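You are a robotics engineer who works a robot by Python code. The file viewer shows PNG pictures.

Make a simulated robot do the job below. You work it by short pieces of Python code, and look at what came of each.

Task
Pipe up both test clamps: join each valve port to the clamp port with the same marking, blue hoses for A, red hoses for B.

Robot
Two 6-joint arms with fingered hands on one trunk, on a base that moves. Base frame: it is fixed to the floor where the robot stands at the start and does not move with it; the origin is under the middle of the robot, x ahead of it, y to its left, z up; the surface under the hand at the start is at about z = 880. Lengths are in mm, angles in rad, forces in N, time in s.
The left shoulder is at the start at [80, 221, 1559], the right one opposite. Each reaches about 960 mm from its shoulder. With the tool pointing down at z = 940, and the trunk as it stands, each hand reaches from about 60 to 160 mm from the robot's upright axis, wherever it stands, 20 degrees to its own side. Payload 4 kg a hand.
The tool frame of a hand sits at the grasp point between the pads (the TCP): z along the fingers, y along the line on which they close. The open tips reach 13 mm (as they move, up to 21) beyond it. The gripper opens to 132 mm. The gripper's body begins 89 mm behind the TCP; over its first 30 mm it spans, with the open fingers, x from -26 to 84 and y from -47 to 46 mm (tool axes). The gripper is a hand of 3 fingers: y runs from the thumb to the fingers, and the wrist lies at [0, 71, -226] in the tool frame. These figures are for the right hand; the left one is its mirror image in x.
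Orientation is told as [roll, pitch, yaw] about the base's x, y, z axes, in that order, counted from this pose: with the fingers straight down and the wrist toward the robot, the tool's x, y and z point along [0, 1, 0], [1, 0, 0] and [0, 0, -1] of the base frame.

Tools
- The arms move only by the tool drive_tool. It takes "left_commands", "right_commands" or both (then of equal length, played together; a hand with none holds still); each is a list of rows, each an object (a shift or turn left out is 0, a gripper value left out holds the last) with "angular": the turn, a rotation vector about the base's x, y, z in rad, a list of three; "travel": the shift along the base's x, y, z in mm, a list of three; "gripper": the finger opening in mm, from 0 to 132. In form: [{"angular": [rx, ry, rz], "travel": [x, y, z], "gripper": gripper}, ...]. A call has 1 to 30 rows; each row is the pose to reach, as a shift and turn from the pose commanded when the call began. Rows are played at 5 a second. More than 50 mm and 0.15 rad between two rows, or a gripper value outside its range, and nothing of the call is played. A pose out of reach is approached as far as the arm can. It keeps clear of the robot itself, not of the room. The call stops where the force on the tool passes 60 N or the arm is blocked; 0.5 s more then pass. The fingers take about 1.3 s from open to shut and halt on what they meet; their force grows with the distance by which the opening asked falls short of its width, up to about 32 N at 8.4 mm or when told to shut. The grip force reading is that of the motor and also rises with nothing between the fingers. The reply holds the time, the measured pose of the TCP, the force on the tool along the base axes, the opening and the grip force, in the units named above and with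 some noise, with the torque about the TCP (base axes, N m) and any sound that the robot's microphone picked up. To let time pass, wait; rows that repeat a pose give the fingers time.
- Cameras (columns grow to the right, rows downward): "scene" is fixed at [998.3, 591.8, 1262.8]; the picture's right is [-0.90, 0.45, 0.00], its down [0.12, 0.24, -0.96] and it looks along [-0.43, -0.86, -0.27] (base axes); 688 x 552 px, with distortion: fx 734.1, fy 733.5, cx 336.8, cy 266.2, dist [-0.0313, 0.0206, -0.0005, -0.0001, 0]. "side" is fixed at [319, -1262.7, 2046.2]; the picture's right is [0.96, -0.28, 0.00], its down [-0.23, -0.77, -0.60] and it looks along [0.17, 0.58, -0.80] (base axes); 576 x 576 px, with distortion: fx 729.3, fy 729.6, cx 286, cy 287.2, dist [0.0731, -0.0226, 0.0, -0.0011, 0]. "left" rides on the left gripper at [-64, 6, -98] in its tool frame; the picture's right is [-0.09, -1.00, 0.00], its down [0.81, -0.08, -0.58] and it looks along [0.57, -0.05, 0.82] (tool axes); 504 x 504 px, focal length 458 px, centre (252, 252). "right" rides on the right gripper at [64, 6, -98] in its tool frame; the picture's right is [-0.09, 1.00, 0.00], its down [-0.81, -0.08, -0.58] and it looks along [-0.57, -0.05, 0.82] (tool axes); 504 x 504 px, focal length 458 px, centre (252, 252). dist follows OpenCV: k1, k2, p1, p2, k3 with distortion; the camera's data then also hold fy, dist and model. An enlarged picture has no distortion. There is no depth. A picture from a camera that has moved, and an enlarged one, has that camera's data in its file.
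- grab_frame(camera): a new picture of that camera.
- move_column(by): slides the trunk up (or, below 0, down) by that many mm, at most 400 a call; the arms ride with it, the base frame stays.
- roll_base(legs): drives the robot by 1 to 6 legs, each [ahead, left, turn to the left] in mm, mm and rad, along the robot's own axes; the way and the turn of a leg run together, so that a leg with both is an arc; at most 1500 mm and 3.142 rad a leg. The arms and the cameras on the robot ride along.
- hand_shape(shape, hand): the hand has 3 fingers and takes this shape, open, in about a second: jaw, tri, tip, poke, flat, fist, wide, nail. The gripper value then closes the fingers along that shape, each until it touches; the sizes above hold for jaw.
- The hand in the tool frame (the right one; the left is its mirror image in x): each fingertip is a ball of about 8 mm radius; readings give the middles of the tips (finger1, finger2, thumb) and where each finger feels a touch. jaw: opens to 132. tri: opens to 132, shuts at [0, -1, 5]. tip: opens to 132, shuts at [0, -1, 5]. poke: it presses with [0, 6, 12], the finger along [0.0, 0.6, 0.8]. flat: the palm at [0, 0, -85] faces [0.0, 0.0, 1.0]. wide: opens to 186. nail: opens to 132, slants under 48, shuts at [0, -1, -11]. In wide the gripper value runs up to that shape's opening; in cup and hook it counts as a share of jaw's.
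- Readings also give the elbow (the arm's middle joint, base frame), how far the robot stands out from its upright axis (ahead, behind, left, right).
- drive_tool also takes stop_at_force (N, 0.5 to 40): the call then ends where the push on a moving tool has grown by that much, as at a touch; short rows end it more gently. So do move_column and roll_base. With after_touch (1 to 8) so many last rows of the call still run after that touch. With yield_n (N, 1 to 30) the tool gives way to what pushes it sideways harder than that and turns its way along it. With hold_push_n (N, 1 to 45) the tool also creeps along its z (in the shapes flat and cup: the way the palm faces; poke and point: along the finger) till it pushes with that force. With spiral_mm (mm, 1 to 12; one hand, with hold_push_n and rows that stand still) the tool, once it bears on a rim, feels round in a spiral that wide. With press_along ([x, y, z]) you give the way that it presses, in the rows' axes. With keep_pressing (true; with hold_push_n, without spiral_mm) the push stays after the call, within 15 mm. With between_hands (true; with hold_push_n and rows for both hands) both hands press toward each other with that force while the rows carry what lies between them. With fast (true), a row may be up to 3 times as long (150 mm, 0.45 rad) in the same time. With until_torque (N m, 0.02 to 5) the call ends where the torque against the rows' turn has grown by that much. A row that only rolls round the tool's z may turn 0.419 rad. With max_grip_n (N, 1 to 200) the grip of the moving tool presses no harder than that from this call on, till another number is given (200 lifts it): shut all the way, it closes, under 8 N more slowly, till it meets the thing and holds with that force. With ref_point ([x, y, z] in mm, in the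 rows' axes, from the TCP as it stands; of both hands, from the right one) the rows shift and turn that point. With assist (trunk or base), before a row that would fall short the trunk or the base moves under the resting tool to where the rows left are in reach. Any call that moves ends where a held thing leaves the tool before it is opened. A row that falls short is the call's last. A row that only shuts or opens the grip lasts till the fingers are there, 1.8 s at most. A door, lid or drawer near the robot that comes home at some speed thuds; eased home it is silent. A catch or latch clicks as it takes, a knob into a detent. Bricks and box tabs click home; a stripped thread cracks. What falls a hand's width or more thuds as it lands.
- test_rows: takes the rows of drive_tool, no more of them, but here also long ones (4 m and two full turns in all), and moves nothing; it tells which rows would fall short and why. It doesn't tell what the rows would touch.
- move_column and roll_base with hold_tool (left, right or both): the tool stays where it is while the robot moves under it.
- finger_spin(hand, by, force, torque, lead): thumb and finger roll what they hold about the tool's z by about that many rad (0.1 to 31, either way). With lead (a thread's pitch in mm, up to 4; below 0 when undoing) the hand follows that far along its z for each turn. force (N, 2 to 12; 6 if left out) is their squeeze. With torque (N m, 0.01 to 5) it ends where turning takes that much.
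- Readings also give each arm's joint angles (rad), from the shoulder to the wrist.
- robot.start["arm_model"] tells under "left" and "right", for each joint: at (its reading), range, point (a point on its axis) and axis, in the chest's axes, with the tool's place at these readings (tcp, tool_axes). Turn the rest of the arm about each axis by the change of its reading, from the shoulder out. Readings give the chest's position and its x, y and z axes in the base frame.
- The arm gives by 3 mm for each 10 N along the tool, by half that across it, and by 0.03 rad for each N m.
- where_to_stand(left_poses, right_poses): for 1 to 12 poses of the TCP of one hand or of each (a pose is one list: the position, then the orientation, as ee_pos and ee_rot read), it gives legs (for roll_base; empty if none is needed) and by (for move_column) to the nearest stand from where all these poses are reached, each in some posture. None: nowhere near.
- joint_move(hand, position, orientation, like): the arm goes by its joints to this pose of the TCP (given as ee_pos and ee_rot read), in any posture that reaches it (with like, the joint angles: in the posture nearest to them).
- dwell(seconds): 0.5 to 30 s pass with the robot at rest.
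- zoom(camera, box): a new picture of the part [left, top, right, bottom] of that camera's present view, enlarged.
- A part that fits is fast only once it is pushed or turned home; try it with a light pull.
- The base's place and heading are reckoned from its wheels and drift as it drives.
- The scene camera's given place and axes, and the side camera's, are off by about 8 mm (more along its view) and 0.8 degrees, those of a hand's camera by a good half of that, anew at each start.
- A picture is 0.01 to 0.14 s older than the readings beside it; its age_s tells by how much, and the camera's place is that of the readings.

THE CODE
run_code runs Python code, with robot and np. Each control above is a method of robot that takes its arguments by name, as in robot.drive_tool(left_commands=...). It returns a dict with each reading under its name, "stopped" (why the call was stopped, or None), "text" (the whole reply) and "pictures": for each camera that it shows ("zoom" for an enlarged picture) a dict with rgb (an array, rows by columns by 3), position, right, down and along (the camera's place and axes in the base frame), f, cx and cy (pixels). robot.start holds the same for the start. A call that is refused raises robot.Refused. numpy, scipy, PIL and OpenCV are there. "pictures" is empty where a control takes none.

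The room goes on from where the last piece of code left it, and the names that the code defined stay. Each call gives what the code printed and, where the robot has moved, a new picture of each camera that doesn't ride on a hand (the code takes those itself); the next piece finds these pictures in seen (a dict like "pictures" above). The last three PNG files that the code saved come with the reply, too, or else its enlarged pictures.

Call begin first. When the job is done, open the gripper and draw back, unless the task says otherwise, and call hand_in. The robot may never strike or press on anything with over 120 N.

Request:
begin()

```text
The code runs in /workdir/runs/start0.
clock: 0.0
left_ee_pos: [602.3, 222.0, 941.7]
left_ee_rot: [0.0, -0.001, 0.002]
left_contact_force: [0.0, -0.3, -0.1]
left_wrist_torque: [-0.01, -0.01, 0.01]
left_finger_gap: 131.6
left_grip_force: 0.0
left_shape: jaw
left_fingertips: [[-12.6, 73.9, 5.5], [12.4, 74.2, 5.1], [-0.4, -75.8, 3.5]]
left_joint angles: [0.0, 0.672, 0.0, 0.66, 0.0, -2.023, 0.0]
left_elbow: [343.7, 218.6, 1290.5]
right_ee_pos: [599.6, -219.2, 943.2]
right_ee_rot: [0.0, 0.002, 0.0]
right_contact_force: [-0.1, -0.7, -0.2]
right_wrist_torque: [0.04, 0.0, 0.0]
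right_finger_gap: 131.6
right_grip_force: 0.0
right_shape: jaw
right_fingertips: [[12.1, 73.0, 4.1], [-11.7, 73.4, 5.1], [0.5, -75.2, 4.3]]
right_joint angles: [0.0, 0.675, 0.0, 0.651, 0.0, -2.023, 0.0]
right_elbow: [342.2, -221.0, 1290.6]
trunk travel left (down, up): [-811.0, 29.0]
robot x, y, heading: [-2.6, -0.9, 0.0]
stands out: [726.0, 290.0, 293.0, 293.0]
chest position: [5.6, 0.2, 1557.6]
chest axes: [[1.0, 0.0, -0.0036], [0.0, 1.0, 0.0], [0.0036, 0.0, 1.0]]
at 0 s; pictures: scene, side
```

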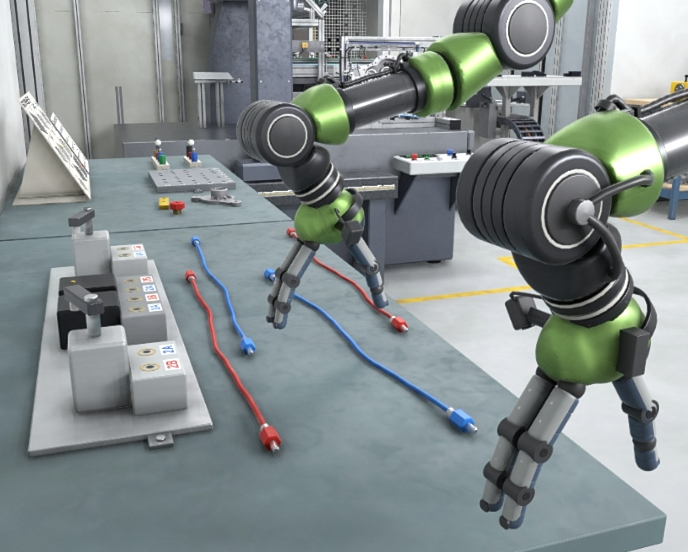

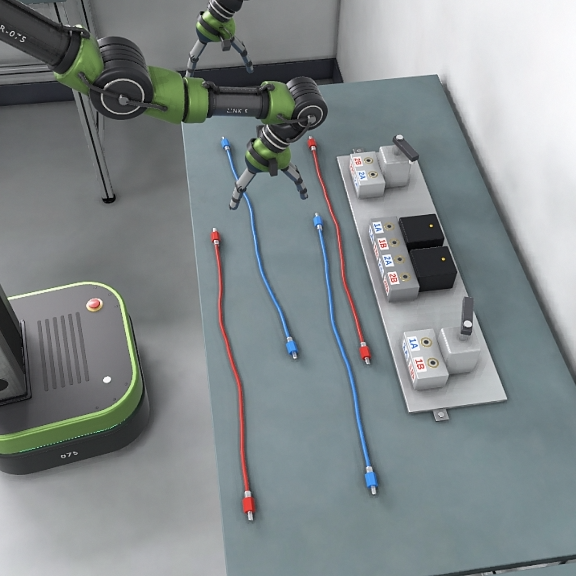

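```python
from PIL import Image
import cv2, json
print(robot.start.keys())
print(robot.start['arm_model'])
def save(p,name):
    Image.fromarray(p['rgb']).save(name)
r=robot.zoom(camera='side',box=[320,120,520,430]); save(r['pictures']['zoom'],'a.png')
print({k:v for k,v in r['pictures']['zoom'].items() if k!='rgb'})
r=robot.zoom(camera='scene',box=[10,190,290,470]); save(r['pictures']['zoom'],'b.png')
L=robot.grab_frame(camera='left')['pictures']['left'];R=robot.grab_frame(camera='right')['pictures']['right']
Image.fromarray(np.hstack([L['rgb'],R['rgb']])).save('c.png')
print({k:v for k,v in L.items() if k!='rgb'})
for c in ['scene','side']: print({k:v for k,v in robot.start['pictures'][c].items() if k!='rgb'})
```

```text
dict_keys(['stopped', 'text', 'clock', 'left_ee_pos', 'left_ee_rot', 'left_contact_force', 'left_wrist_torque', 'left_finger_gap', 'left_grip_force', 'left_shape', 'left_fingertips', 'left_joint angles', 'left_elbow', 'right_ee_pos', 'right_ee_rot', 'right_contact_force', 'right_wrist_torque', 'right_finger_gap', 'right_grip_force', 'right_shape', 'right_fingertips', 'right_joint angles', 'right_elbow', 'trunk travel left (down, up)', 'robot x, y, heading', 'stands out', 'chest position', 'chest axes', 'pictures', 'arm_model'])
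{'left': {'at': [-0.00035, 0.67178, 0.0, 0.65921, -0.00052, -2.02336, 0.00017], 'range': [[-1.8675, 1.8675], [-1.15192, 2.16421], [0.0, 0.0], [0.03491, 2.56563], [-2.86234, 2.86234], [-2.00713, 2.00713], [-3.00197, 3.00197]], 'point': [[74.0, 220.9, 104.0], [74.4, 220.9, 0.4], [144.8, 220.8, -87.4], [338.5, 220.7, -268.5], [436.0, 220.7, -331.0], [662.1, 220.6, -385.4], [617.6, 220.7, -439.5]], 'axis': [[-0.0036, 0.0, 1.0], [-0.0004, -1.0, 0.0], [0.0, 0.0, 0.0], [-0.0004, -1.0, 0.0], [-0.9722, 0.0004, 0.234], [-0.0005, -1.0, -0.0005], [0.6356, -0.0007, 0.772]], 'slides': [False, False, False, False, False, False, False], 'tcp': [593.5, 220.8, -611.7], 'tool_axes': [[0.0004, 1.0, 0.0005], [1.0, -0.0004, 0.0093], [0.0093, 0.0005, -1.0]]}, 'right': {'at': [-0.00017, 0.67614, 0.0, 0.65153, 0.0, -2.02353, 0.00017], 'range': [[-1.8675, 1.8675], [-1.15192, 2.16421], [0.0, 0.0], [0.03491, 2.56563], [-2.86234, 2.86234], [-2.00713, 2.00713], [-3.00197, 3.00197]], 'point': [[74.0, -220.8, 104.0], [74.4, -220.8, 0.4], [145.1, -220.8, -87.1], [339.6, -220.8, -267.4], [436.9, -220.8, -330.2], [662.9, -220.7, -385.4], [618.2, -220.7, -439.3]], 'axis': [[0.0036, 0.0, -1.0], [0.0001, -1.0, 0.0], [0.0, 0.0, 0.0], [0.0001, -1.0, 0.0], [0.9715, 0.0001, -0.2372], [0.0001, -1.0, 0.0], [-0.6383, -0.0001, -0.7698]], 'slides': [False, False, False, False, False, False, False], 'tcp': [593.5, -220.7, -611.4], 'tool_axes': [[0.0, 1.0, -0.0001], [1.0, 0.0, 0.0058], [0.0058, -0.0001, -1.0]]}}
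{'position': array([  319. , -1262.7,  2046.2]), 'right': array([ 0.9589, -0.2838,  0.    ]), 'down': array([-0.2267, -0.7659, -0.6017]), 'along': array([ 0.1708,  0.577 , -0.7987]), 'f': 1360.4, 'cx': 39.3, 'cy': 310.5, 'age_s': 0.13}
{'position': array([ 606.1,  156.6, 1040.7]), 'right': array([-0.9956, -0.0937, -0.0036]), 'down': array([-0.0786,  0.8134,  0.5764]), 'along': array([-0.051 ,  0.5742, -0.8172]), 'f': 458.5, 'cx': 252.0, 'cy': 252.0, 'age_s': 0.104}
{'position': array([ 998.3,  591.8, 1262.8]), 'right': array([-0.8953,  0.4454,  0.    ]), 'down': array([ 0.1186,  0.2384, -0.9639]), 'along': array([-0.4293, -0.863 , -0.2662]), 'f': 734.1, 'cx': 336.8, 'cy': 266.2, 'fy': 733.5, 'dist': array([-0.0313,  0.0206, -0.0005, -0.0001,  0.    ]), 'model': 'radial', 'age_s': 0.119}
{'position': array([  319. , -1262.7,  2046.2]), 'right': array([ 0.9589, -0.2838,  0.    ]), 'down': array([-0.2267, -0.7659, -0.6017]), 'along': array([ 0.1708,  0.577 , -0.7987]), 'f': 729.3, 'cx': 286.0, 'cy': 287.2, 'fy': 729.6, 'dist': array([ 0.0731, -0.0226,  0.    , -0.0011,  0.    ]), 'model': 'radial', 'age_s': 0.13}
at 0 s; pictures: a.png, b.png, c.png
```

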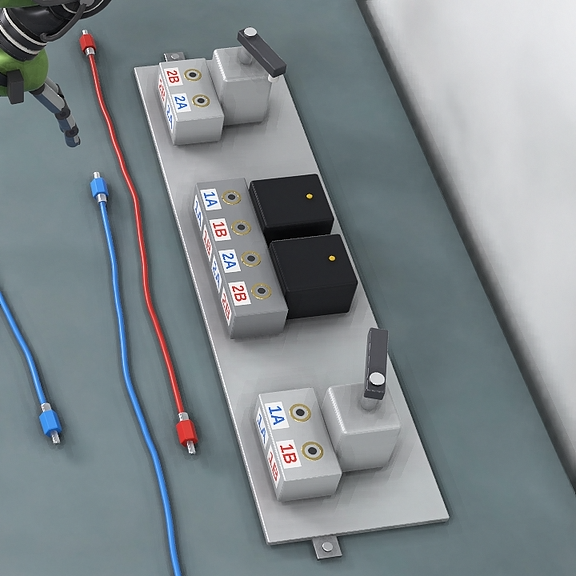

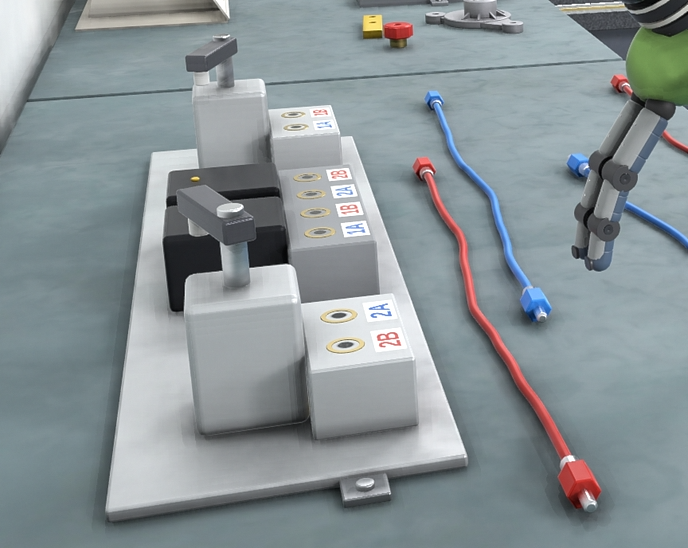

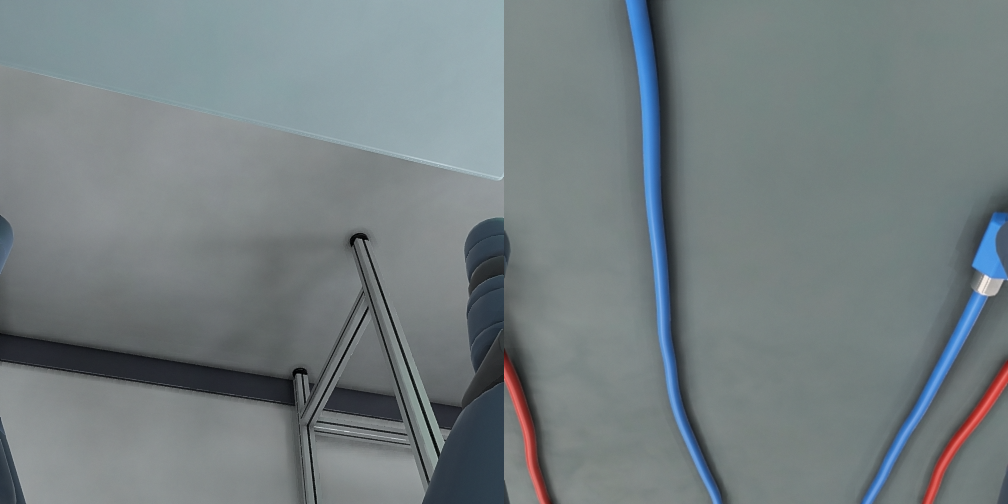

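```python
from scipy.spatial.transform import Rotation as Rot
np.set_printoptions(precision=2,suppress=True,linewidth=160)
def ray(p,u,v):
    fy=p.get('fy',p['f'])
    if 'dist' in p:
        K=np.array([[p['f'],0,p['cx']],[0,fy,p['cy']],[0,0,1]])
        x,y=cv2.undistortPoints(np.array([[[u,v]]],float),K,np.array(p['dist']))[0,0]
    else: x,y=(u-p['cx'])/p['f'],(v-p['cy'])/fy
    d=np.array(p['along'])+x*np.array(p['right'])+y*np.array(p['down'])
    return np.array(p['position'],float),d/np.linalg.norm(d)
def onz(p,u,v,z):
    o,d=ray(p,u,v); return o+d*(z-o[2])/d[2]
def tri(*obs):
    A=np.zeros((3,3));b=np.zeros(3);rs=[]
    for p,u,v in obs:
        o,d=ray(p,u,v);M=np.eye(3)-np.outer(d,d);A+=M;b+=M@o;rs.append((o,M))
    X=np.linalg.solve(A,b);return X,[round(float(np.linalg.norm(M@(X-o))),1) for o,M in rs]
def proj(p,X):
    d=np.array(X,float)-p['position'];x=d@p['right']/(d@p['along']);y=d@p['down']/(d@p['along'])
    if 'dist' in p:
        k1,k2,p1,p2,k3=p['dist'];r2=x*x+y*y;s=1+k1*r2+k2*r2*r2
        x,y=x*s+2*p1*x*y+p2*(r2+2*x*x),y*s+p1*(r2+2*y*y)+2*p2*x*y
    return np.array([p['cx']+p['f']*x,p['cy']+p.get('fy',p['f'])*y])
def zoom(c,box):
    return robot.zoom(camera=c,box=[int(b) for b in box])['pictures']['zoom']
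def grab(c): return robot.grab_frame(camera=c)['pictures'][c]
zs=zoom('side',[320,120,520,430]); zc=zoom('scene',[10,190,290,470])
pts={'c2B':((192,75),(345,345)),'c2A':((201,101),(339,316)),'v1A':((231,197),(319,233)),'v1B':((241,228),(315,213)),'v2A':((251,259),(311,194)),'v2B':((262,291),(307,177)),'c1A':((300,412),(296,127)),'c1B':((312,451),(293,115))}
for k,(a,b) in pts.items(): print(k,*tri((zs,*a),(zc,*b)))
S=robot.start['pictures']['side'];C=robot.start['pictures']['scene']
ends={'redL_near':((312,144),(269,437)),'redL_far':((365,352),(191,276)),'blue2_near':((318,220),(247,345)),'blue2_far':((372,479),(196,241)),'blue1_near':((226,144),(461,420)),'blue1_far':((292,348),(270,274)),'red2_near':((216,237),(398,324)),'red2_far':((249,505),(291,232))}
for k,(a,b) in ends.items(): print(k,*tri((S,*a),(C,*b)))
print(zs['rgb'].shape, zc['rgb'].shape)
save(zoom('scene',[240,405,300,465]),'a.png');save(zoom('scene',[430,390,490,450]),'b.png');save(zoom('side',[340,450,400,510]),'c.png')
```

```text
c2B [ 837.86 -178.53  934.26] [10.0, 10.0]
c2A [ 831.99 -222.75  934.93] [9.5, 9.5]
v1A [ 811.16 -373.82  938.03] [10.8, 10.8]
v1B [ 804.85 -418.73  938.68] [10.7, 10.7]
v2A [ 798.69 -462.55  940.05] [10.8, 10.8]
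v2B [ 793.1  -506.06  941.1 ] [10.7, 10.7]
c1A [ 771.98 -655.57  944.08] [11.4, 11.4]
c1B [ 765.91 -699.3   944.35] [11.7, 11.7]
redL_near [749.34 -48.94 890.54] [7.7, 7.7]
redL_far [ 669.19 -623.1   903.38] [9.0, 9.0]
blue2_near [ 687.9  -284.52  898.14] [8.3, 8.3]
blue2_far [ 593.91 -856.02  908.5 ] [8.4, 8.4]
blue1_near [553.25   6.98 891.06] [3.3, 3.3]
blue1_far [ 540.83 -577.59  903.47] [7.2, 7.2]
red2_near [ 465.72 -269.52  897.92] [4.2, 4.2]
red2_far [ 389.03 -842.17  910.99] [6.2, 6.2]
(576, 576, 3) (548, 688, 3)
at 0 s; pictures: a.png, b.png, c.png
```

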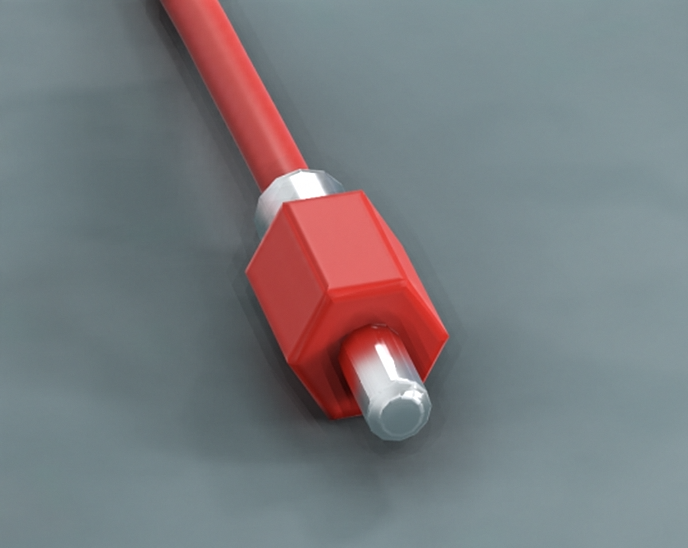

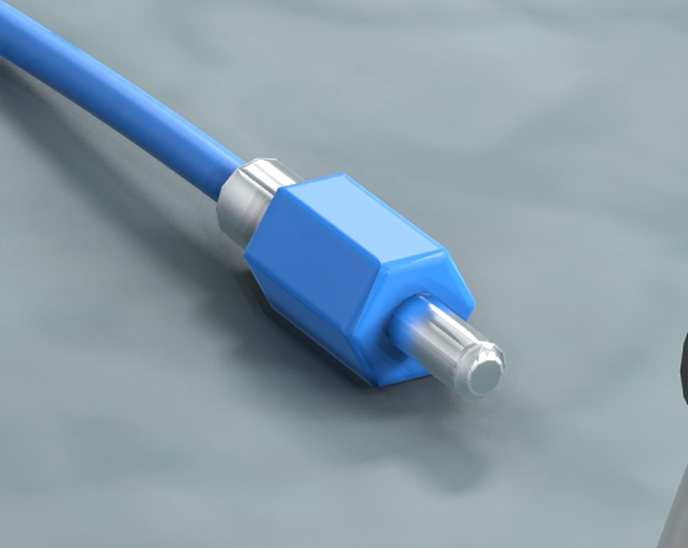

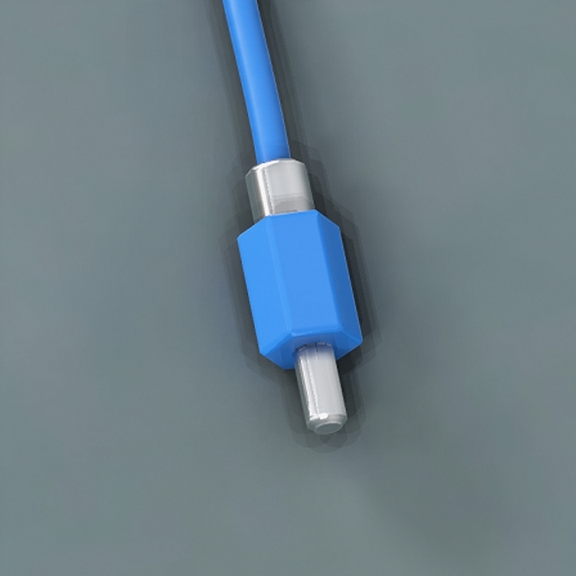

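```python
AM=robot.start['arm_model']
R0=np.array([[0,1,0],[1,0,0],[0,0,-1.]]).T
def rpy2R(r): return Rot.from_euler('xyz',r).as_matrix()@R0
def R2rpy(R): return Rot.from_matrix(R@R0.T).as_euler('xyz')
def rv(v): return Rot.from_rotvec(np.array(v,float)).as_matrix()
JI=[0,1,3,4,5,6]
def fkc(h,q,full=False):
    m=AM[h];Rr=np.eye(3);t=np.zeros(3);P=[];A=[]
    for i in JI:
        a=np.array(m['axis'][i]);a=a/np.linalg.norm(a);p=np.array(m['point'][i])
        P.append(Rr@p+t);A.append(Rr@a)
        Ri=rv(a*(q[i]-m['at'][i]));t=Rr@(p-Ri@p)+t;Rr=Rr@Ri
    T=Rr@np.array(m['tcp'])+t;Rt=Rr@np.array(m['tool_axes']).T
    return (T,Rt,np.array(P),np.array(A)) if full else (T,Rt)
def ikc(h,T,Rt,q0,it=60):
    q=np.array(q0,float);rg=np.array(AM[h]['range'])
    for _ in range(it):
        t,Rr,P,A=fkc(h,q,True)
        e=np.r_[T-t,300*Rot.from_matrix(Rt@Rr.T).as_rotvec()]
        if np.linalg.norm(e)<0.2:break
        J=np.vstack([np.cross(A,t-P).T,300*A.T])
        dq=np.linalg.solve(J.T@J+30*np.eye(6),J.T@e);dq*=min(1,0.4/np.abs(dq).max())
        q[JI]+=dq;q=np.clip(q,rg[:,0],rg[:,1])
    return q,np.linalg.norm(e),P
st=robot.start
for h in ['left','right']:
    t,Rr=fkc(h,st[h+'_joint angles']);Cx=np.array(st['chest axes']).T
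    print(Cx@t+st['chest position'],st[h+'_ee_pos'],R2rpy(Cx@Rr))
save(zoom('scene',[440,280,688,540]),'a.png')
r=robot.drive_tool(left_commands=[{'gripper':20}]*3)
print(r['text'])
save(zoom('scene',[440,290,688,550]),'b.png')
save(grab('left'),'c.png')
```

```text
[597.39 221.04 944.05] [602.3, 222.0, 941.7] [-0.   -0.01 -0.  ]
[ 596.14 -220.57  943.3 ] [599.6, -219.2, 943.2] [ 0. -0. -0.]
clock: 2.8
left_ee_pos: [601.9, 222.0, 941.4]
left_ee_rot: [0.0, -0.001, 0.002]
left_contact_force: [-0.2, -0.3, -0.3]
left_mean force: [0.06, -0.11, -0.14]
left_wrist_torque: [-0.01, -0.02, -0.02]
left_finger_gap: 20.9
left_grip_force: 0.0
left_shape: jaw
left_fingertips: [[-11.8, 17.6, 4.8], [12.3, 17.7, 4.9], [-0.7, -19.6, 3.7]]
left_joint angles: [0.0, 0.672, 0.0, 0.658, 0.0, -2.023, 0.0]
left_elbow: [343.7, 218.6, 1290.5]
right_ee_pos: [599.3, -219.2, 942.9]
right_ee_rot: [0.0, 0.002, 0.0]
right_contact_force: [-0.1, -0.2, -0.3]
right_mean force: [-0.06, -0.04, -0.06]
right_wrist_torque: [-0.03, -0.02, -0.03]
right_finger_gap: 131.6
right_grip_force: 0.0
right_shape: jaw
right_fingertips: [[12.1, 73.0, 4.1], [-11.7, 73.4, 5.1], [0.5, -75.2, 4.3]]
right_joint angles: [0.0, 0.677, 0.0, 0.649, 0.0, -2.023, 0.0]
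right_elbow: [342.2, -221.0, 1290.6]
left joints allow a turn about the tool's z of: [2.967, -2.967]
trunk travel left (down, up): [-811.0, 29.0]
robot x, y, heading: [-2.6, -0.9, 0.0]
stands out: [726.0, 290.0, 293.0, 293.0]
chest position: [5.6, 0.2, 1557.6]
chest axes: [[1.0, 0.0, -0.0036], [0.0, 1.0, 0.0], [0.0036, 0.0, 1.0]]
at 3 s; pictures: scene, side, a.png, b.png, c.png
```

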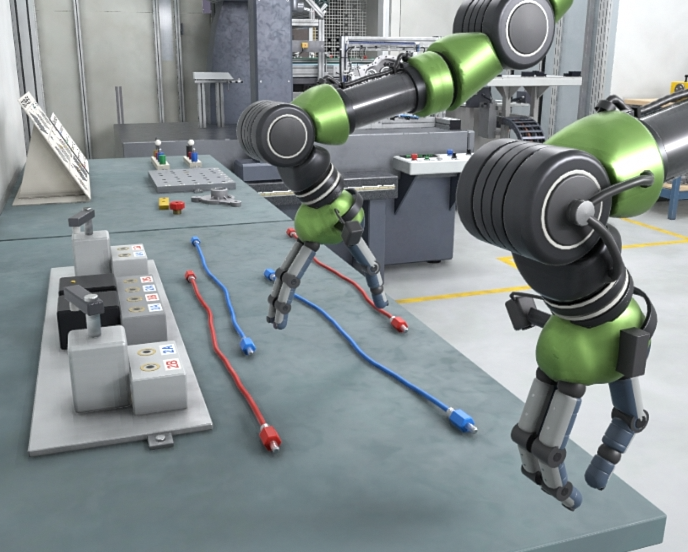

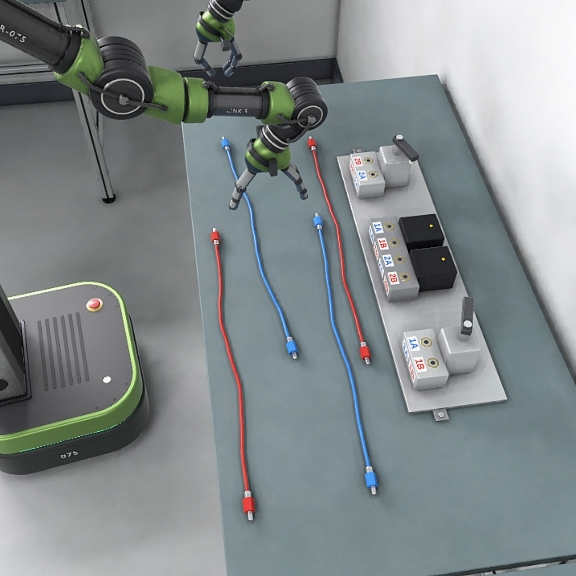

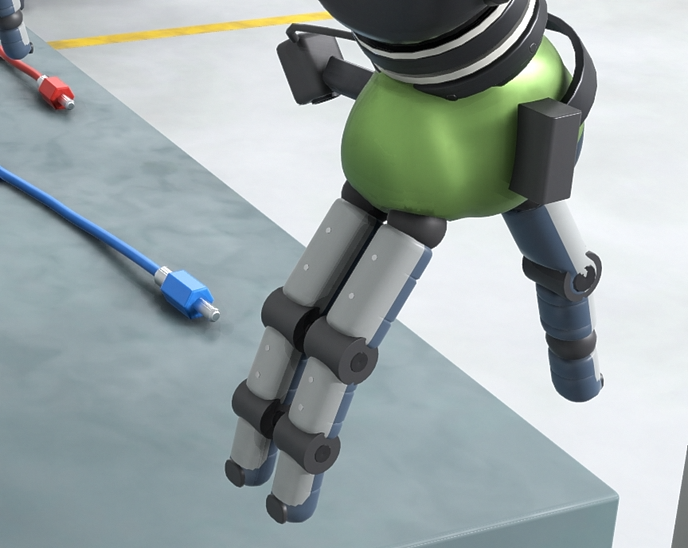

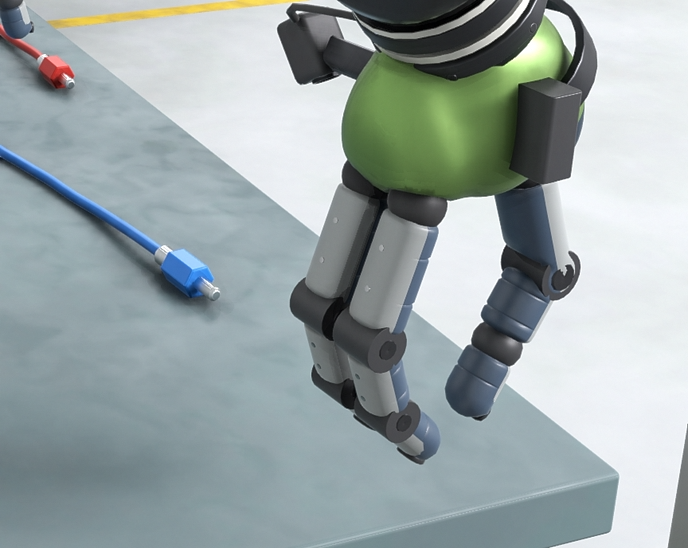

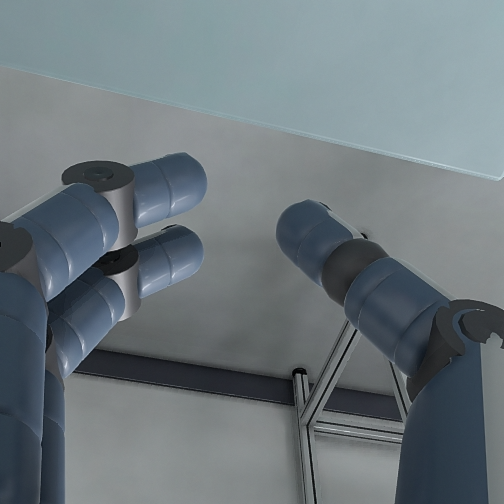

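```python
ST=dict(r)
def upd(r):
    global ST
    ST=dict(ST);ST.update({k:v for k,v in r.items()});return r
r=upd(robot.drive_tool(left_commands=[{'travel':[0,0,0]}]*4,right_commands=[{'travel':[0,0,30*(i+1)]} for i in range(4)]))
ims=[];im2=[]
for sh in ['tri','tip','nail']:
    robot.hand_shape(shape=sh,hand='left')
    r=upd(robot.drive_tool(left_commands=[{'gripper':20}]*3))
    print(sh,r['left_fingertips'],r['left_finger_gap'])
    ims.append(grab('left')['rgb']);im2.append(zoom('scene',[480,380,660,540])['rgb'])
Image.fromarray(np.hstack(ims)).save('a.png');Image.fromarray(np.hstack(im2)).resize((1500,int(1500*im2[0].shape[0]/3/im2[0].shape[1]))).save('b.png')
robot.hand_shape(shape='jaw',hand='left')
save(grab('right'),'c.png')
```

```text
tri [[-12.6, 16.7, 4.8], [12.3, 16.5, 3.8], [0.2, -19.2, 3.8]] 19.2
tip [[-12.3, 17.4, 6.2], [11.7, 18.6, 5.7], [-0.1, -19.2, 4.0]] 19.0
nail [[-12.0, 18.2, -10.7], [12.0, 18.0, -11.2], [0.7, -19.2, -12.7]] 20.5
at 16 s; pictures: scene, side, a.png, b.png, c.png
```

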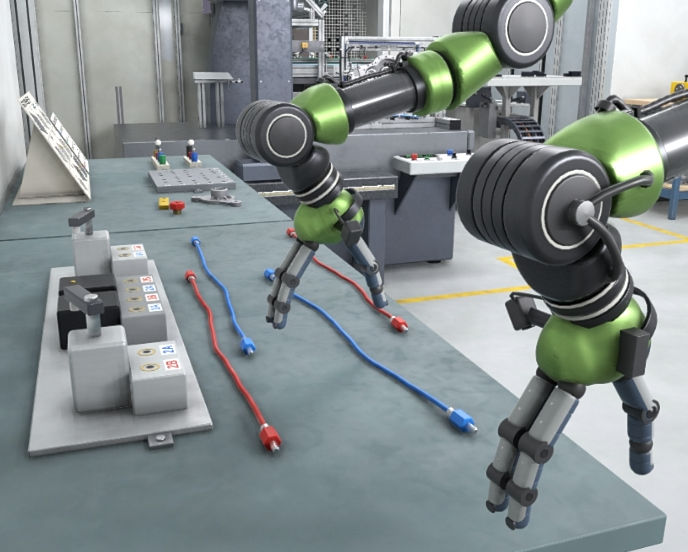

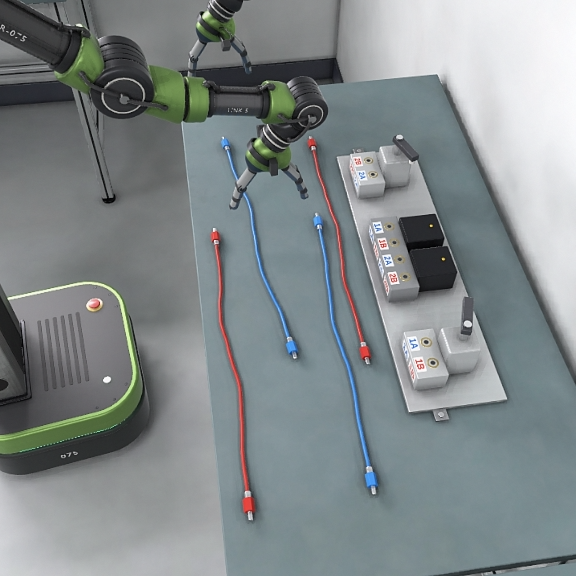

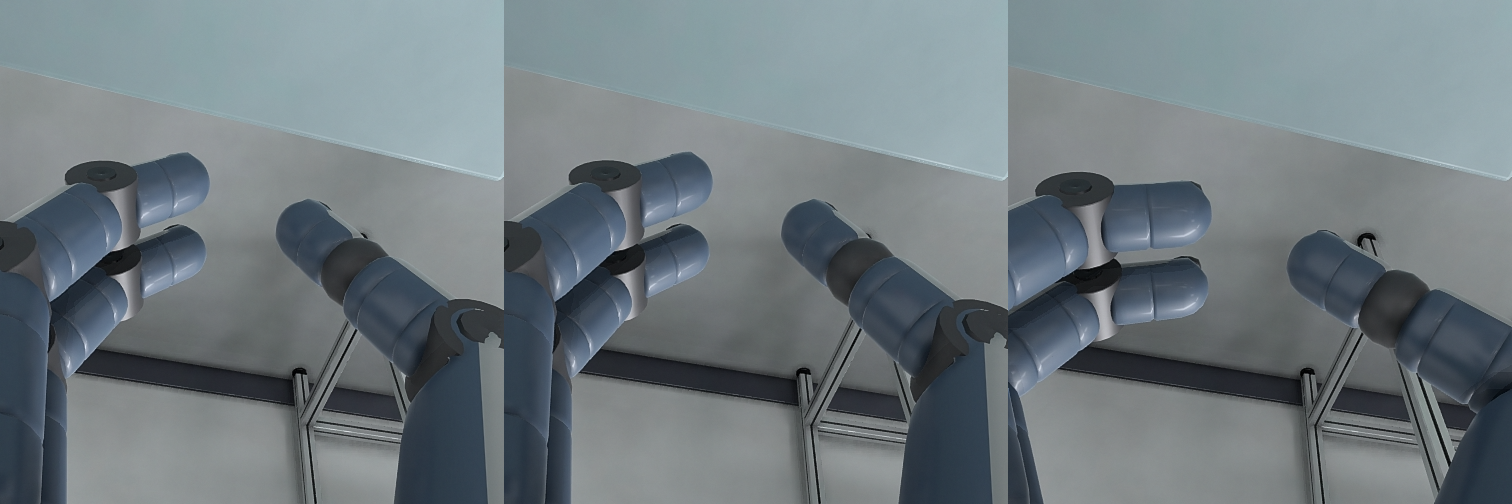

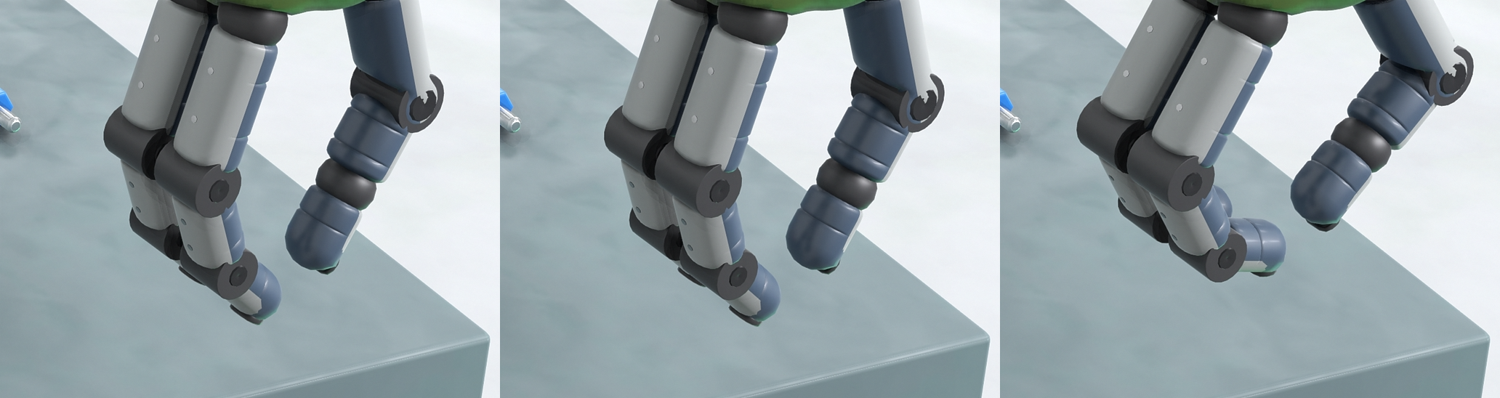

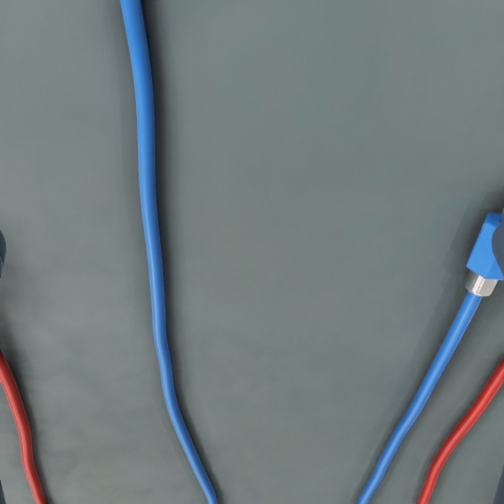

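```python
print(robot.test_rows(right_commands=[{'travel':[0,0,30*(i+1)]} for i in range(4)])['text'])
print(r['text'])
```

```text
right hand would fall short: row 1, 2, 3, 4 (row 1: joint 5 at its end (1 is at the shoulder); short by 30.0 mm and 0.0 rad; no clear posture reaches the last pose from here; with assist the robot looks for a place from which the rows are in reach)
right fingertips at the last pose, as now bent (base frame): [[674.0, -210.0, 1059.0], [674.0, -234.0, 1059.0], [525.0, -222.0, 1060.0]]
clock: 14.8
left_ee_pos: [601.9, 222.0, 941.4]
left_ee_rot: [0.0, -0.001, 0.002]
left_contact_force: [-0.1, 0.3, 0.2]
left_mean force: [0.01, 0.02, 0.12]
left_wrist_torque: [0.01, 0.02, 0.0]
left_finger_gap: 20.5
left_grip_force: 0.0
left_shape: nail
left_fingertips: [[-12.0, 18.2, -10.7], [12.0, 18.0, -11.2], [0.7, -19.2, -12.7]]
left_joint angles: [0.0, 0.672, 0.0, 0.658, 0.0, -2.023, 0.0]
left_elbow: [343.7, 218.6, 1290.5]
right_ee_pos: [601.0, -220.6, 943.8]
right_ee_rot: [0.0, 0.002, 0.0]
right_contact_force: [-0.1, 0.1, 0.2]
right_mean force: [0.08, 0.17, -0.11]
right_wrist_torque: [-0.02, -0.01, -0.02]
right_finger_gap: 131.6
right_grip_force: 0.1
right_shape: jaw
right_fingertips: [[12.1, 73.0, 4.1], [-11.7, 73.4, 5.1], [0.5, -75.2, 4.3]]
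right_joint angles: [0.0, 0.681, 0.0, 0.642, 0.0, -2.021, 0.002]
right_elbow: [346.1, -221.3, 1290.1]
left joints allow a turn about the tool's z of: [2.967, -2.967]
trunk travel left (down, up): [-811.0, 29.0]
robot x, y, heading: [-2.6, -0.9, 0.0]
stands out: [727.0, 290.0, 293.0, 293.0]
chest position: [5.6, 0.2, 1557.6]
chest axes: [[1.0, 0.0, -0.0036], [0.0, 1.0, 0.0], [0.0036, 0.0, 1.0]]
at 16 s; pictures: scene, side
```

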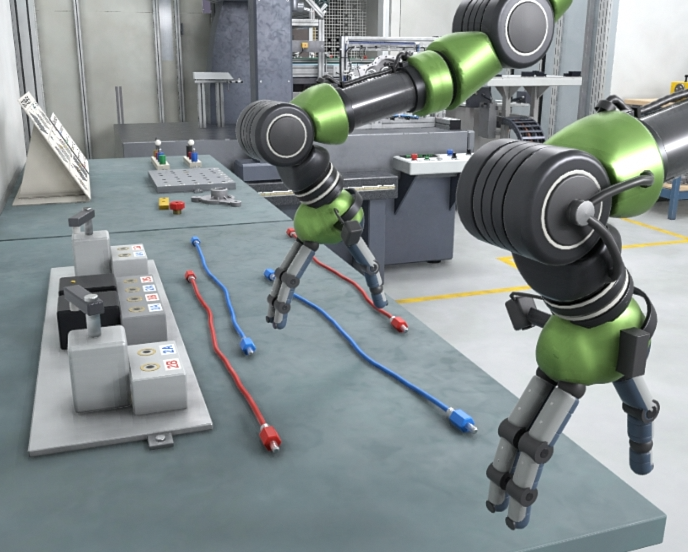

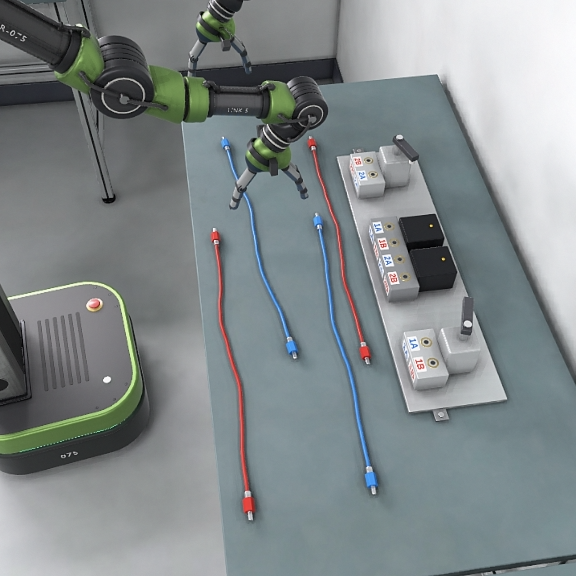

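```python
def Rz(a): return rv([0,0,a])
def Ry(a): return rv([0,a,0])
def Rx(a): return rv([a,0,0])
q_st=np.array(st['right_joint angles'])
chest=np.array([5.6,0,1586.])
print('pick, vertical tool, top column; j5 by x (cols) and y (rows)')
xs=list(range(250,750,50))
print('     ',xs)
for yaw in [0]:
  for y in [-100,-220,-290,-400,-500,-600]:
    row=[]
    for x in xs:
        q,e,P=ikc('right',np.array([x,y,893])-chest,Rz(yaw)@R0,q_st)
        row.append('%.2f'%q[5] if e<0.5 else '  -- ')
    print(y,row)
# insertion: right hand, x up, z forward, yawed by psi (inward +)
def Rins(h,psi,t=0):
    z=np.array([np.cos(psi)*np.cos(t),np.sin(psi)*np.cos(t),-np.sin(t)])
    x=np.array([np.cos(psi)*np.sin(t),np.sin(psi)*np.sin(t),np.cos(t)])*(1 if h=='right' else -1)
    return np.array([x,np.cross(z,x),z]).T
for cz in [1586,1450,1350,1250]:
  for psi in [-0.7,0,0.7]:
    for x in [500,600,700,800]:
        q,e,P=ikc('right',np.array([x,-140,960])-[5.6,0,cz],Rins('right',psi),[0,0,0,1,0,-0.5,-1.5],200)
        if e<0.5: print(cz,psi,x,q,'elbow',P[2]+[5.6,0,cz])
```

```text
pick, vertical tool, top column; j5 by x (cols) and y (rows)
      [250, 300, 350, 400, 450, 500, 550, 600, 650, 700]
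-100 ['  -- ', '  -- ', '  -- ', '  -- ', '  -- ', '-1.93', '  -- ', '  -- ', '  -- ', '  -- ']
-220 ['  -- ', '  -- ', '  -- ', '  -- ', '  -- ', '-1.98', '-1.80', '  -- ', '  -- ', '  -- ']
-290 ['  -- ', '  -- ', '  -- ', '  -- ', '  -- ', '-1.97', '-1.76', '  -- ', '  -- ', '  -- ']
-400 ['-1.97', '-2.00', '  -- ', '-2.00', '-1.96', '-1.86', '  -- ', '  -- ', '  -- ', '  -- ']
-500 ['-1.86', '-1.90', '-1.90', '-1.88', '-1.80', '  -- ', '  -- ', '  -- ', '  -- ', '  -- ']
-600 ['-1.74', '-1.75', '-1.73', '-1.61', '  -- ', '  -- ', '  -- ', '  -- ', '  -- ', '  -- ']
1586 0 500 [-0.05 -0.21  0.    1.07  2.28 -0.92 -0.96] elbow [  39.98 -223.01 1211.64]
1586 0 600 [-0.03  0.06  0.    0.78  2.27 -0.94 -0.96] elbow [ 143.27 -218.67 1214.86]
1586 0.7 500 [ 0.39  0.14  0.    0.68  1.42 -1.73 -0.76] elbow [ 164.94 -254.95 1220.8 ]
1450 0 500 [-0.05 -0.44  0.    1.71  1.93 -0.7  -0.46] elbow [ -42.24 -227.39 1093.94]
1450 0 600 [-0.03 -0.18  0.    1.52  1.85 -0.7  -0.36] elbow [  50.13 -221.91 1074.69]
1450 0 700 [-0.03  0.09  0.    1.23  1.87 -0.71 -0.39] elbow [ 152.15 -219.   1080.48]
1450 0 800 [-0.02  0.43  0.    0.74  2.02 -0.77 -0.59] elbow [ 273.31 -216.89 1126.88]
1450 0.7 500 [ 0.39 -0.13  0.    1.47  1.52 -1.78 -0.23] elbow [  72.08 -217.06 1073.61]
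1450 0.7 600 [ 0.29  0.14  0.    1.17  1.54 -1.69 -0.26] elbow [ 165.86 -246.47 1084.32]
1450 0.7 700 [ 0.24  0.5   0.    0.63  1.54 -1.63 -0.44] elbow [ 287.8  -270.73 1139.96]
1350 0 500 [-0.05 -0.5   0.    2.06  1.59 -0.65 -0.03] elbow [ -66.56 -228.56 1003.26]
1350 0 600 [-0.03 -0.24  0.    1.86  1.49 -0.67  0.1 ] elbow [  30.85 -222.56  976.73]
1350 0 700 [-0.03  0.03  0.    1.6   1.49 -0.67  0.1 ] elbow [ 130.77 -219.56  976.95]
1350 0 800 [-0.02  0.32  0.    1.23  1.6  -0.68 -0.04] elbow [ 233.44 -217.71 1006.17]
1350 0.7 500 [ 0.39 -0.18  0.    1.81  1.58 -1.78  0.07] elbow [  54.49 -209.91  974.53]
1350 0.7 600 [ 0.29  0.07  0.    1.55  1.58 -1.69  0.05] elbow [ 144.15 -239.86  979.5 ]
1350 0.7 700 [ 0.24  0.35  0.    1.17  1.57 -1.63 -0.04] elbow [ 242.36 -259.71 1012.5 ]
1350 0.7 800 [ 0.2   0.95  0.    0.09  1.56 -1.59 -0.53] elbow [ 401.36 -285.12 1164.28]
1250 -0.7 500 [-0.71 -0.29  0.    2.2   1.95  0.78 -0.5 ] elbow [  27.83 -266.66  879.97]
1250 -0.7 600 [-0.52 -0.07  0.    2.    2.13  0.63 -0.65] elbow [  92.76 -214.29  873.78]
1250 -0.7 700 [-0.41  0.17  0.    1.72  2.21  0.51 -0.7 ] elbow [ 172.83 -181.52  887.24]
1250 -0.7 800 [-0.33  0.42  0.    1.36  2.13  0.39 -0.59] elbow [ 258.17 -160.01  923.89]
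1250 0 500 [-0.05 -0.5   0.    2.34  1.22 -0.7   0.44] elbow [ -64.43 -228.42  902.36]
1250 0 600 [-0.03 -0.21  0.    2.13  1.15 -0.74  0.55] elbow [  40.97 -222.21  875.54]
1250 0 700 [-0.03  0.06  0.    1.86  1.16 -0.75  0.53] elbow [ 140.18 -219.32  878.35]
1250 0 800 [-0.02  0.32  0.    1.51  1.26 -0.72  0.41] elbow [ 234.49 -217.69  906.64]
1250 0.7 500 [ 0.39 -0.15  0.    2.08  1.65 -1.77  0.37] elbow [  64.33 -213.93  873.9 ]
1250 0.7 600 [ 0.29  0.1   0.    1.81  1.61 -1.69  0.34] elbow [ 152.38 -242.33  881.15]
1250 0.7 700 [ 0.24  0.35  0.    1.46  1.59 -1.63  0.25] elbow [ 241.69 -259.52  912.16]
1250 0.7 800 [ 0.2   0.66  0.    0.96  1.57 -1.6   0.06] elbow [ 336.05 -271.93  978.6 ]
at 16 s; pictures: none, as the robot has not moved
```

```python
def pose(h): return np.array(ST[h+'_ee_pos'],float),rpy2R(ST[h+'_ee_rot'])
def brief(r,hands=('left','right')):
    s='t=%.0f stopped=%s'%(r.get('clock',0),r.get('stopped'))
    for h in hands:
        s+='\n %s pos %s rot %s F %s gap %s gf %s'%(h,r[h+'_ee_pos'],r[h+'_ee_rot'],r.get(h+'_mean force',r[h+'_contact_force']),r[h+'_finger_gap'],r[h+'_grip_force'])
    known=('clock','left_','right_','trunk travel','robot x','stands out','chest','left joints allow','right joints allow')
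    for l in r['text'].split('\n'):
        if not l.startswith(known) or 'touch' in l: s+='\n  ! '+l
    print(s)
def mkrows(tg,mm=35,rad=0.12,n=None,grip=None,hold=0):
    D={}
    for h,(T,Rt) in tg.items():
        p,Rc=pose(h)
        D[h]=((np.array(T,float)-p) if T is not None else np.zeros(3),Rot.from_matrix(Rt@Rc.T).as_rotvec() if Rt is not None else np.zeros(3))
    if n is None: n=max(1,max(int(np.ceil(max(np.linalg.norm(d)/mm,np.linalg.norm(w)/rad))) for d,w in D.values()))
    out={}
    for h,(d,w) in D.items():
        rows=[{'travel':(d*min(1,(i+1)/n)).tolist(),'angular':(w*min(1,(i+1)/n)).tolist()} for i in range(n+hold)]
        g=grip.get(h) if isinstance(grip,dict) else grip
        if g is not None:
            for x in rows:x['gripper']=g
        out[h+'_commands']=rows
    return out
def go(left=None,right=None,mm=35,rad=0.12,n=None,grip=None,hold=0,test=True,quiet=False,**kw):
    tg={h:v for h,v in (('left',left),('right',right)) if v is not None}
    c=mkrows(tg,mm,rad,n,grip,hold)
    if test:
        t=robot.test_rows(**c)['text']
        if 'would fall short' in t: raise RuntimeError(t)
    r=upd(robot.drive_tool(**c,**kw))
    if not quiet or r['stopped']: brief(r,tuple(tg))
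    return r
def rest(s=0.5): return upd(robot.dwell(seconds=s))
rest()
print(robot.test_rows(**mkrows({'right':([640,-220,1080],Ry(-0.7)@R0)}))['text'])
r=go(left=([640,222,1080],Ry(-0.7)@R0),right=([640,-220,1080],Ry(-0.7)@R0),grip=80)
print(r['text'])
Image.fromarray(np.hstack([grab('left')['rgb'],grab('right')['rgb']])).save('c.png')
```

```text
right hand would fall short: row 1, 2, 3, 4, 5, 6 (row 1: joint 5 at its end (1 is at the shoulder); short by 23.0 mm and 0.105 rad; another posture of the arm reaches the last pose; with assist the robot looks for a place from which the rows are in reach)
right fingertips at the last pose, as now bent (base frame): [[698.0, -209.0, 1124.0], [698.0, -233.0, 1124.0], [584.0, -221.0, 1028.0]]
Traceback (most recent call last):
  File "code7", line 37, in <module>
    r=go(left=([640,222,1080],Ry(-0.7)@R0),right=([640,-220,1080],Ry(-0.7)@R0),grip=80)
  File "code7", line 30, in go
    if 'would fall short' in t: raise RuntimeError(t)
                                ^^^^^^^^^^^^^^^^^^^^^
RuntimeError: left hand would fall short: row 1, 2, 3, 4, 5, 6 (row 1: joint 5 at its end (1 is at the shoulder); short by 24.0 mm and 0.105 rad; another posture of the arm reaches the last pose; with assist the robot looks for a place from which the rows are in reach)
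right hand would fall short: row 1, 2, 3, 4, 5, 6 (row 1: joint 5 at its end (1 is at the shoulder); short by 23.0 mm and 0.105 rad; another posture of the arm reaches the last pose; with assist the robot looks for a place from which the rows are in reach)
left fingertips at the last pose, as now bent (base frame): [[696.0, 209.0, 1126.0], [696.0, 233.0, 1126.0], [582.0, 221.0, 1031.0]]
right fingertips at the last pose, as now bent (base frame): [[698.0, -209.0, 1124.0], [698.0, -233.0, 1124.0], [584.0, -221.0, 1028.0]]
at 16 s; pictures: scene, side
```

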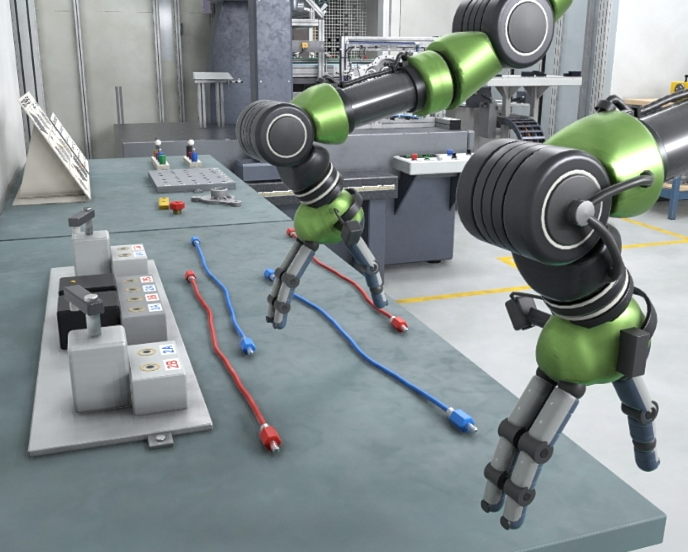

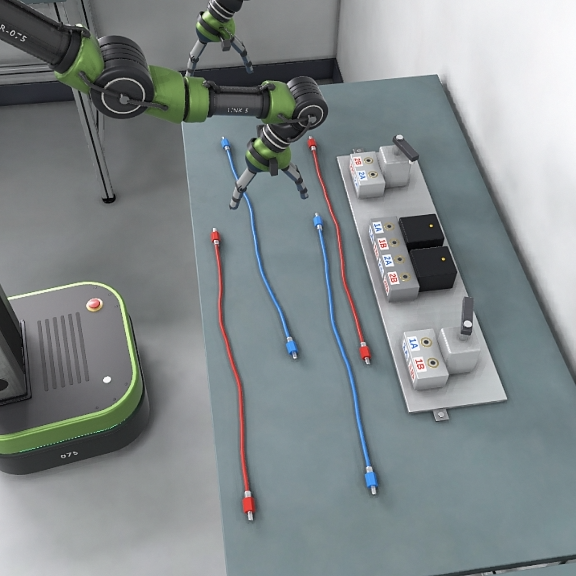

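```python
def chestT(): return np.array(ST['chest position'],float),np.array(ST['chest axes']).T
def fkw(h,q):
    c,Cx=chestT();t,Rr=fkc(h,q);return Cx@t+c,Cx@Rr
def qnow(h): return np.array(ST[h+'_joint angles'],float)
def ikw(h,T,Rt,q0=None,it=200):
    c,Cx=chestT();q=qnow(h);p,Rc=pose(h);pm,Rm=fkw(h,q)
    T=np.array(T,float)-(p-pm)
    q,e,P=ikc(h,Cx.T@(T-c),Cx.T@Rt,q if q0 is None else q0,it)
    return q,e,(P@Cx.T+c)
def jpath(h,q1,n):
    q0=qnow(h);p0,Rm0=fkw(h,q0);out=[]
    for i in range(n):
        p,Rr=fkw(h,q0+(np.array(q1)-q0)*(i+1)/n)
        out.append((p-p0,Rr@Rm0.T))
    return out
def jrows(qs,mm=35,rad=0.12,grip=None,hold=0):
    for n in range(1,31):
        P={h:jpath(h,q,n) for h,q in qs.items()};ok=True
        for h,pp in P.items():
            a=(np.zeros(3),np.eye(3))
            for b in pp:
                if np.linalg.norm(b[0]-a[0])>mm or Rot.from_matrix(b[1]@a[1].T).magnitude()>rad: ok=False
                a=b
        if ok:break
    else: raise RuntimeError('too long')
    out={}
    for h,pp in P.items():
        rows=[{'travel':d.tolist(),'angular':Rot.from_matrix(Rr).as_rotvec().tolist()} for d,Rr in pp+[pp[-1]]*hold]
        g=grip.get(h) if isinstance(grip,dict) else grip
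        if g is not None:
            for x in rows:x['gripper']=g
        out[h+'_commands']=rows
    return out
def goj(left=None,right=None,dry=False,grip=None,mm=35,rad=0.12,q0=None,**kw):
    qs={}
    for h,v in (('left',left),('right',right)):
        if v is None: continue
        if len(v)==7: qs[h]=np.array(v,float)
        else:
            q,e,P=ikw(h,v[0],v[1],None if q0 is None else q0[h])
            if e>1: raise RuntimeError('no ik %s %s %.1f'%(h,q,e))
            qs[h]=q
    c=jrows(qs,mm,rad,grip)
    t=robot.test_rows(**c)['text']
    if dry:
        for h in qs:
            print(h,qs[h]);print(np.array([np.array(x['travel'])+pose(h)[0] for x in c[h+'_commands']]).round(0).tolist())
        print(t);return
    if 'would fall short' in t: raise RuntimeError(t)
    r=upd(robot.drive_tool(**c,**kw));brief(r,tuple(qs));return r
qv=[0,0.55,0,0.95,0,-1.55,0]
print(fkw('right',qv)[0],R2rpy(fkw('right',qv)[1]))
goj(left=qv,right=qv,dry=True)
```

```text
[ 726.66 -220.58  973.3 ] [-0.   -0.65 -0.  ]
left [ 0.    0.55  0.    0.95  0.   -1.55  0.  ]
[[624.0, 222.0, 939.0], [647.0, 222.0, 940.0], [669.0, 222.0, 943.0], [691.0, 222.0, 950.0], [712.0, 222.0, 959.0], [732.0, 222.0, 971.0]]
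right [ 0.    0.55  0.    0.95  0.   -1.55  0.  ]
[[623.0, -221.0, 941.0], [646.0, -221.0, 942.0], [668.0, -221.0, 945.0], [690.0, -220.0, 952.0], [711.0, -220.0, 961.0], [730.0, -220.0, 973.0]]
every row is in reach
left fingertips at the last pose, as now bent (base frame): [[790.0, 209.0, 1014.0], [790.0, 233.0, 1014.0], [671.0, 221.0, 925.0]]
right fingertips at the last pose, as now bent (base frame): [[791.0, -209.0, 1014.0], [791.0, -233.0, 1014.0], [672.0, -222.0, 925.0]]
at 16 s; pictures: scene, side
```

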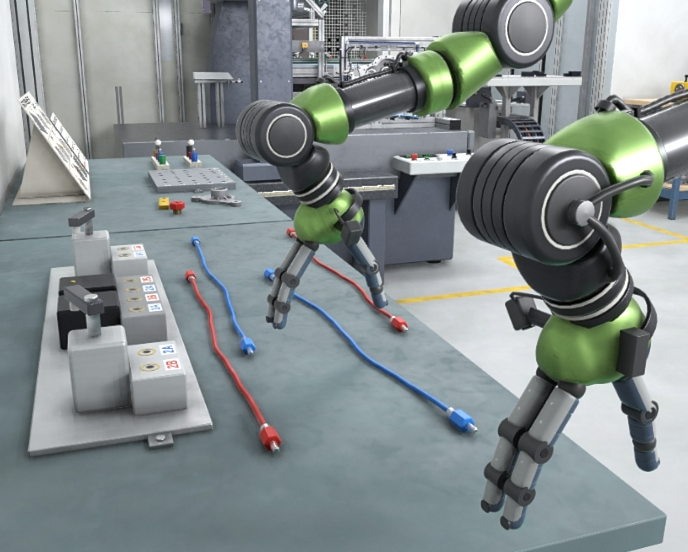

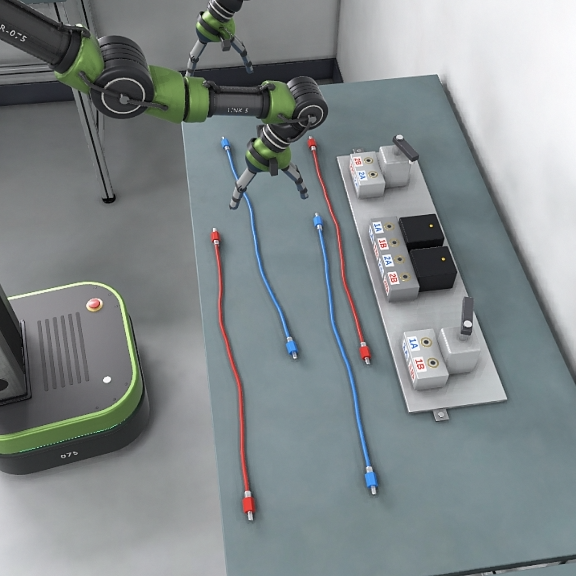

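```python
upd(robot.drive_tool(left_commands=[{'gripper':60}],right_commands=[{'gripper':60}]))
qv=[0,0.55,0,1.1,0,-1.55,0]
print(fkw('right',qv)[0],R2rpy(fkw('right',qv)[1]))
r=goj(left=qv,right=qv)
print(r['text'])
Image.fromarray(np.hstack([grab('left')['rgb'],grab('right')['rgb']])).save('c.png')
```

```text
[ 764.49 -220.58 1039.01] [-0.  -0.8 -0. ]
t=21 stopped=None
 left pos [768.9, 220.5, 1038.5] rot [-0.003, -0.794, 0.002] F [-0.4, 0.6, -0.3] gap 59.9 gf 0.0
 right pos [765.9, -220.4, 1040.9] rot [0.0, -0.797, 0.003] F [0.1, 0.3, -0.4] gap 59.5 gf 0.1
clock: 21.3
left_ee_pos: [768.9, 220.5, 1038.5]
left_ee_rot: [-0.003, -0.794, 0.002]
left_contact_force: [-0.4, 0.6, -0.3]
left_wrist_torque: [0.0, 0.02, 0.02]
left_finger_gap: 59.9
left_grip_force: 0.0
left_shape: jaw
left_fingertips: [[-12.1, 39.0, 5.0], [12.3, 38.5, 5.3], [0.0, -39.1, 4.3]]
left_joint angles: [0.0, 0.55, 0.0, 1.105, 0.002, -1.555, 0.002]
left_elbow: [307.1, 217.8, 1257.1]
right_ee_pos: [765.9, -220.4, 1040.9]
right_ee_rot: [0.0, -0.797, 0.003]
right_contact_force: [0.1, 0.3, -0.4]
right_wrist_torque: [-0.01, 0.01, -0.03]
right_finger_gap: 59.5
right_grip_force: 0.1
right_shape: jaw
right_fingertips: [[11.9, 38.4, 4.6], [-12.6, 37.5, 4.7], [0.1, -38.4, 4.4]]
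right_joint angles: [-0.002, 0.541, 0.0, 1.124, -0.002, -1.564, 0.0]
right_elbow: [303.2, -221.3, 1257.8]
left joints allow a turn about the tool's z of: [2.967, -5.76]
right joints allow a turn about the tool's z of: [2.967, -2.967]
trunk travel left (down, up): [-811.0, 29.0]
robot x, y, heading: [-2.6, -0.9, 0.0]
stands out: [807.0, 290.0, 293.0, 293.0]
chest position: [5.3, 0.2, 1557.6]
chest axes: [[1.0, 0.0, -0.0034], [0.0, 1.0, 0.0], [0.0034, 0.0, 1.0]]
at 21 s; pictures: scene, side, c.png
```

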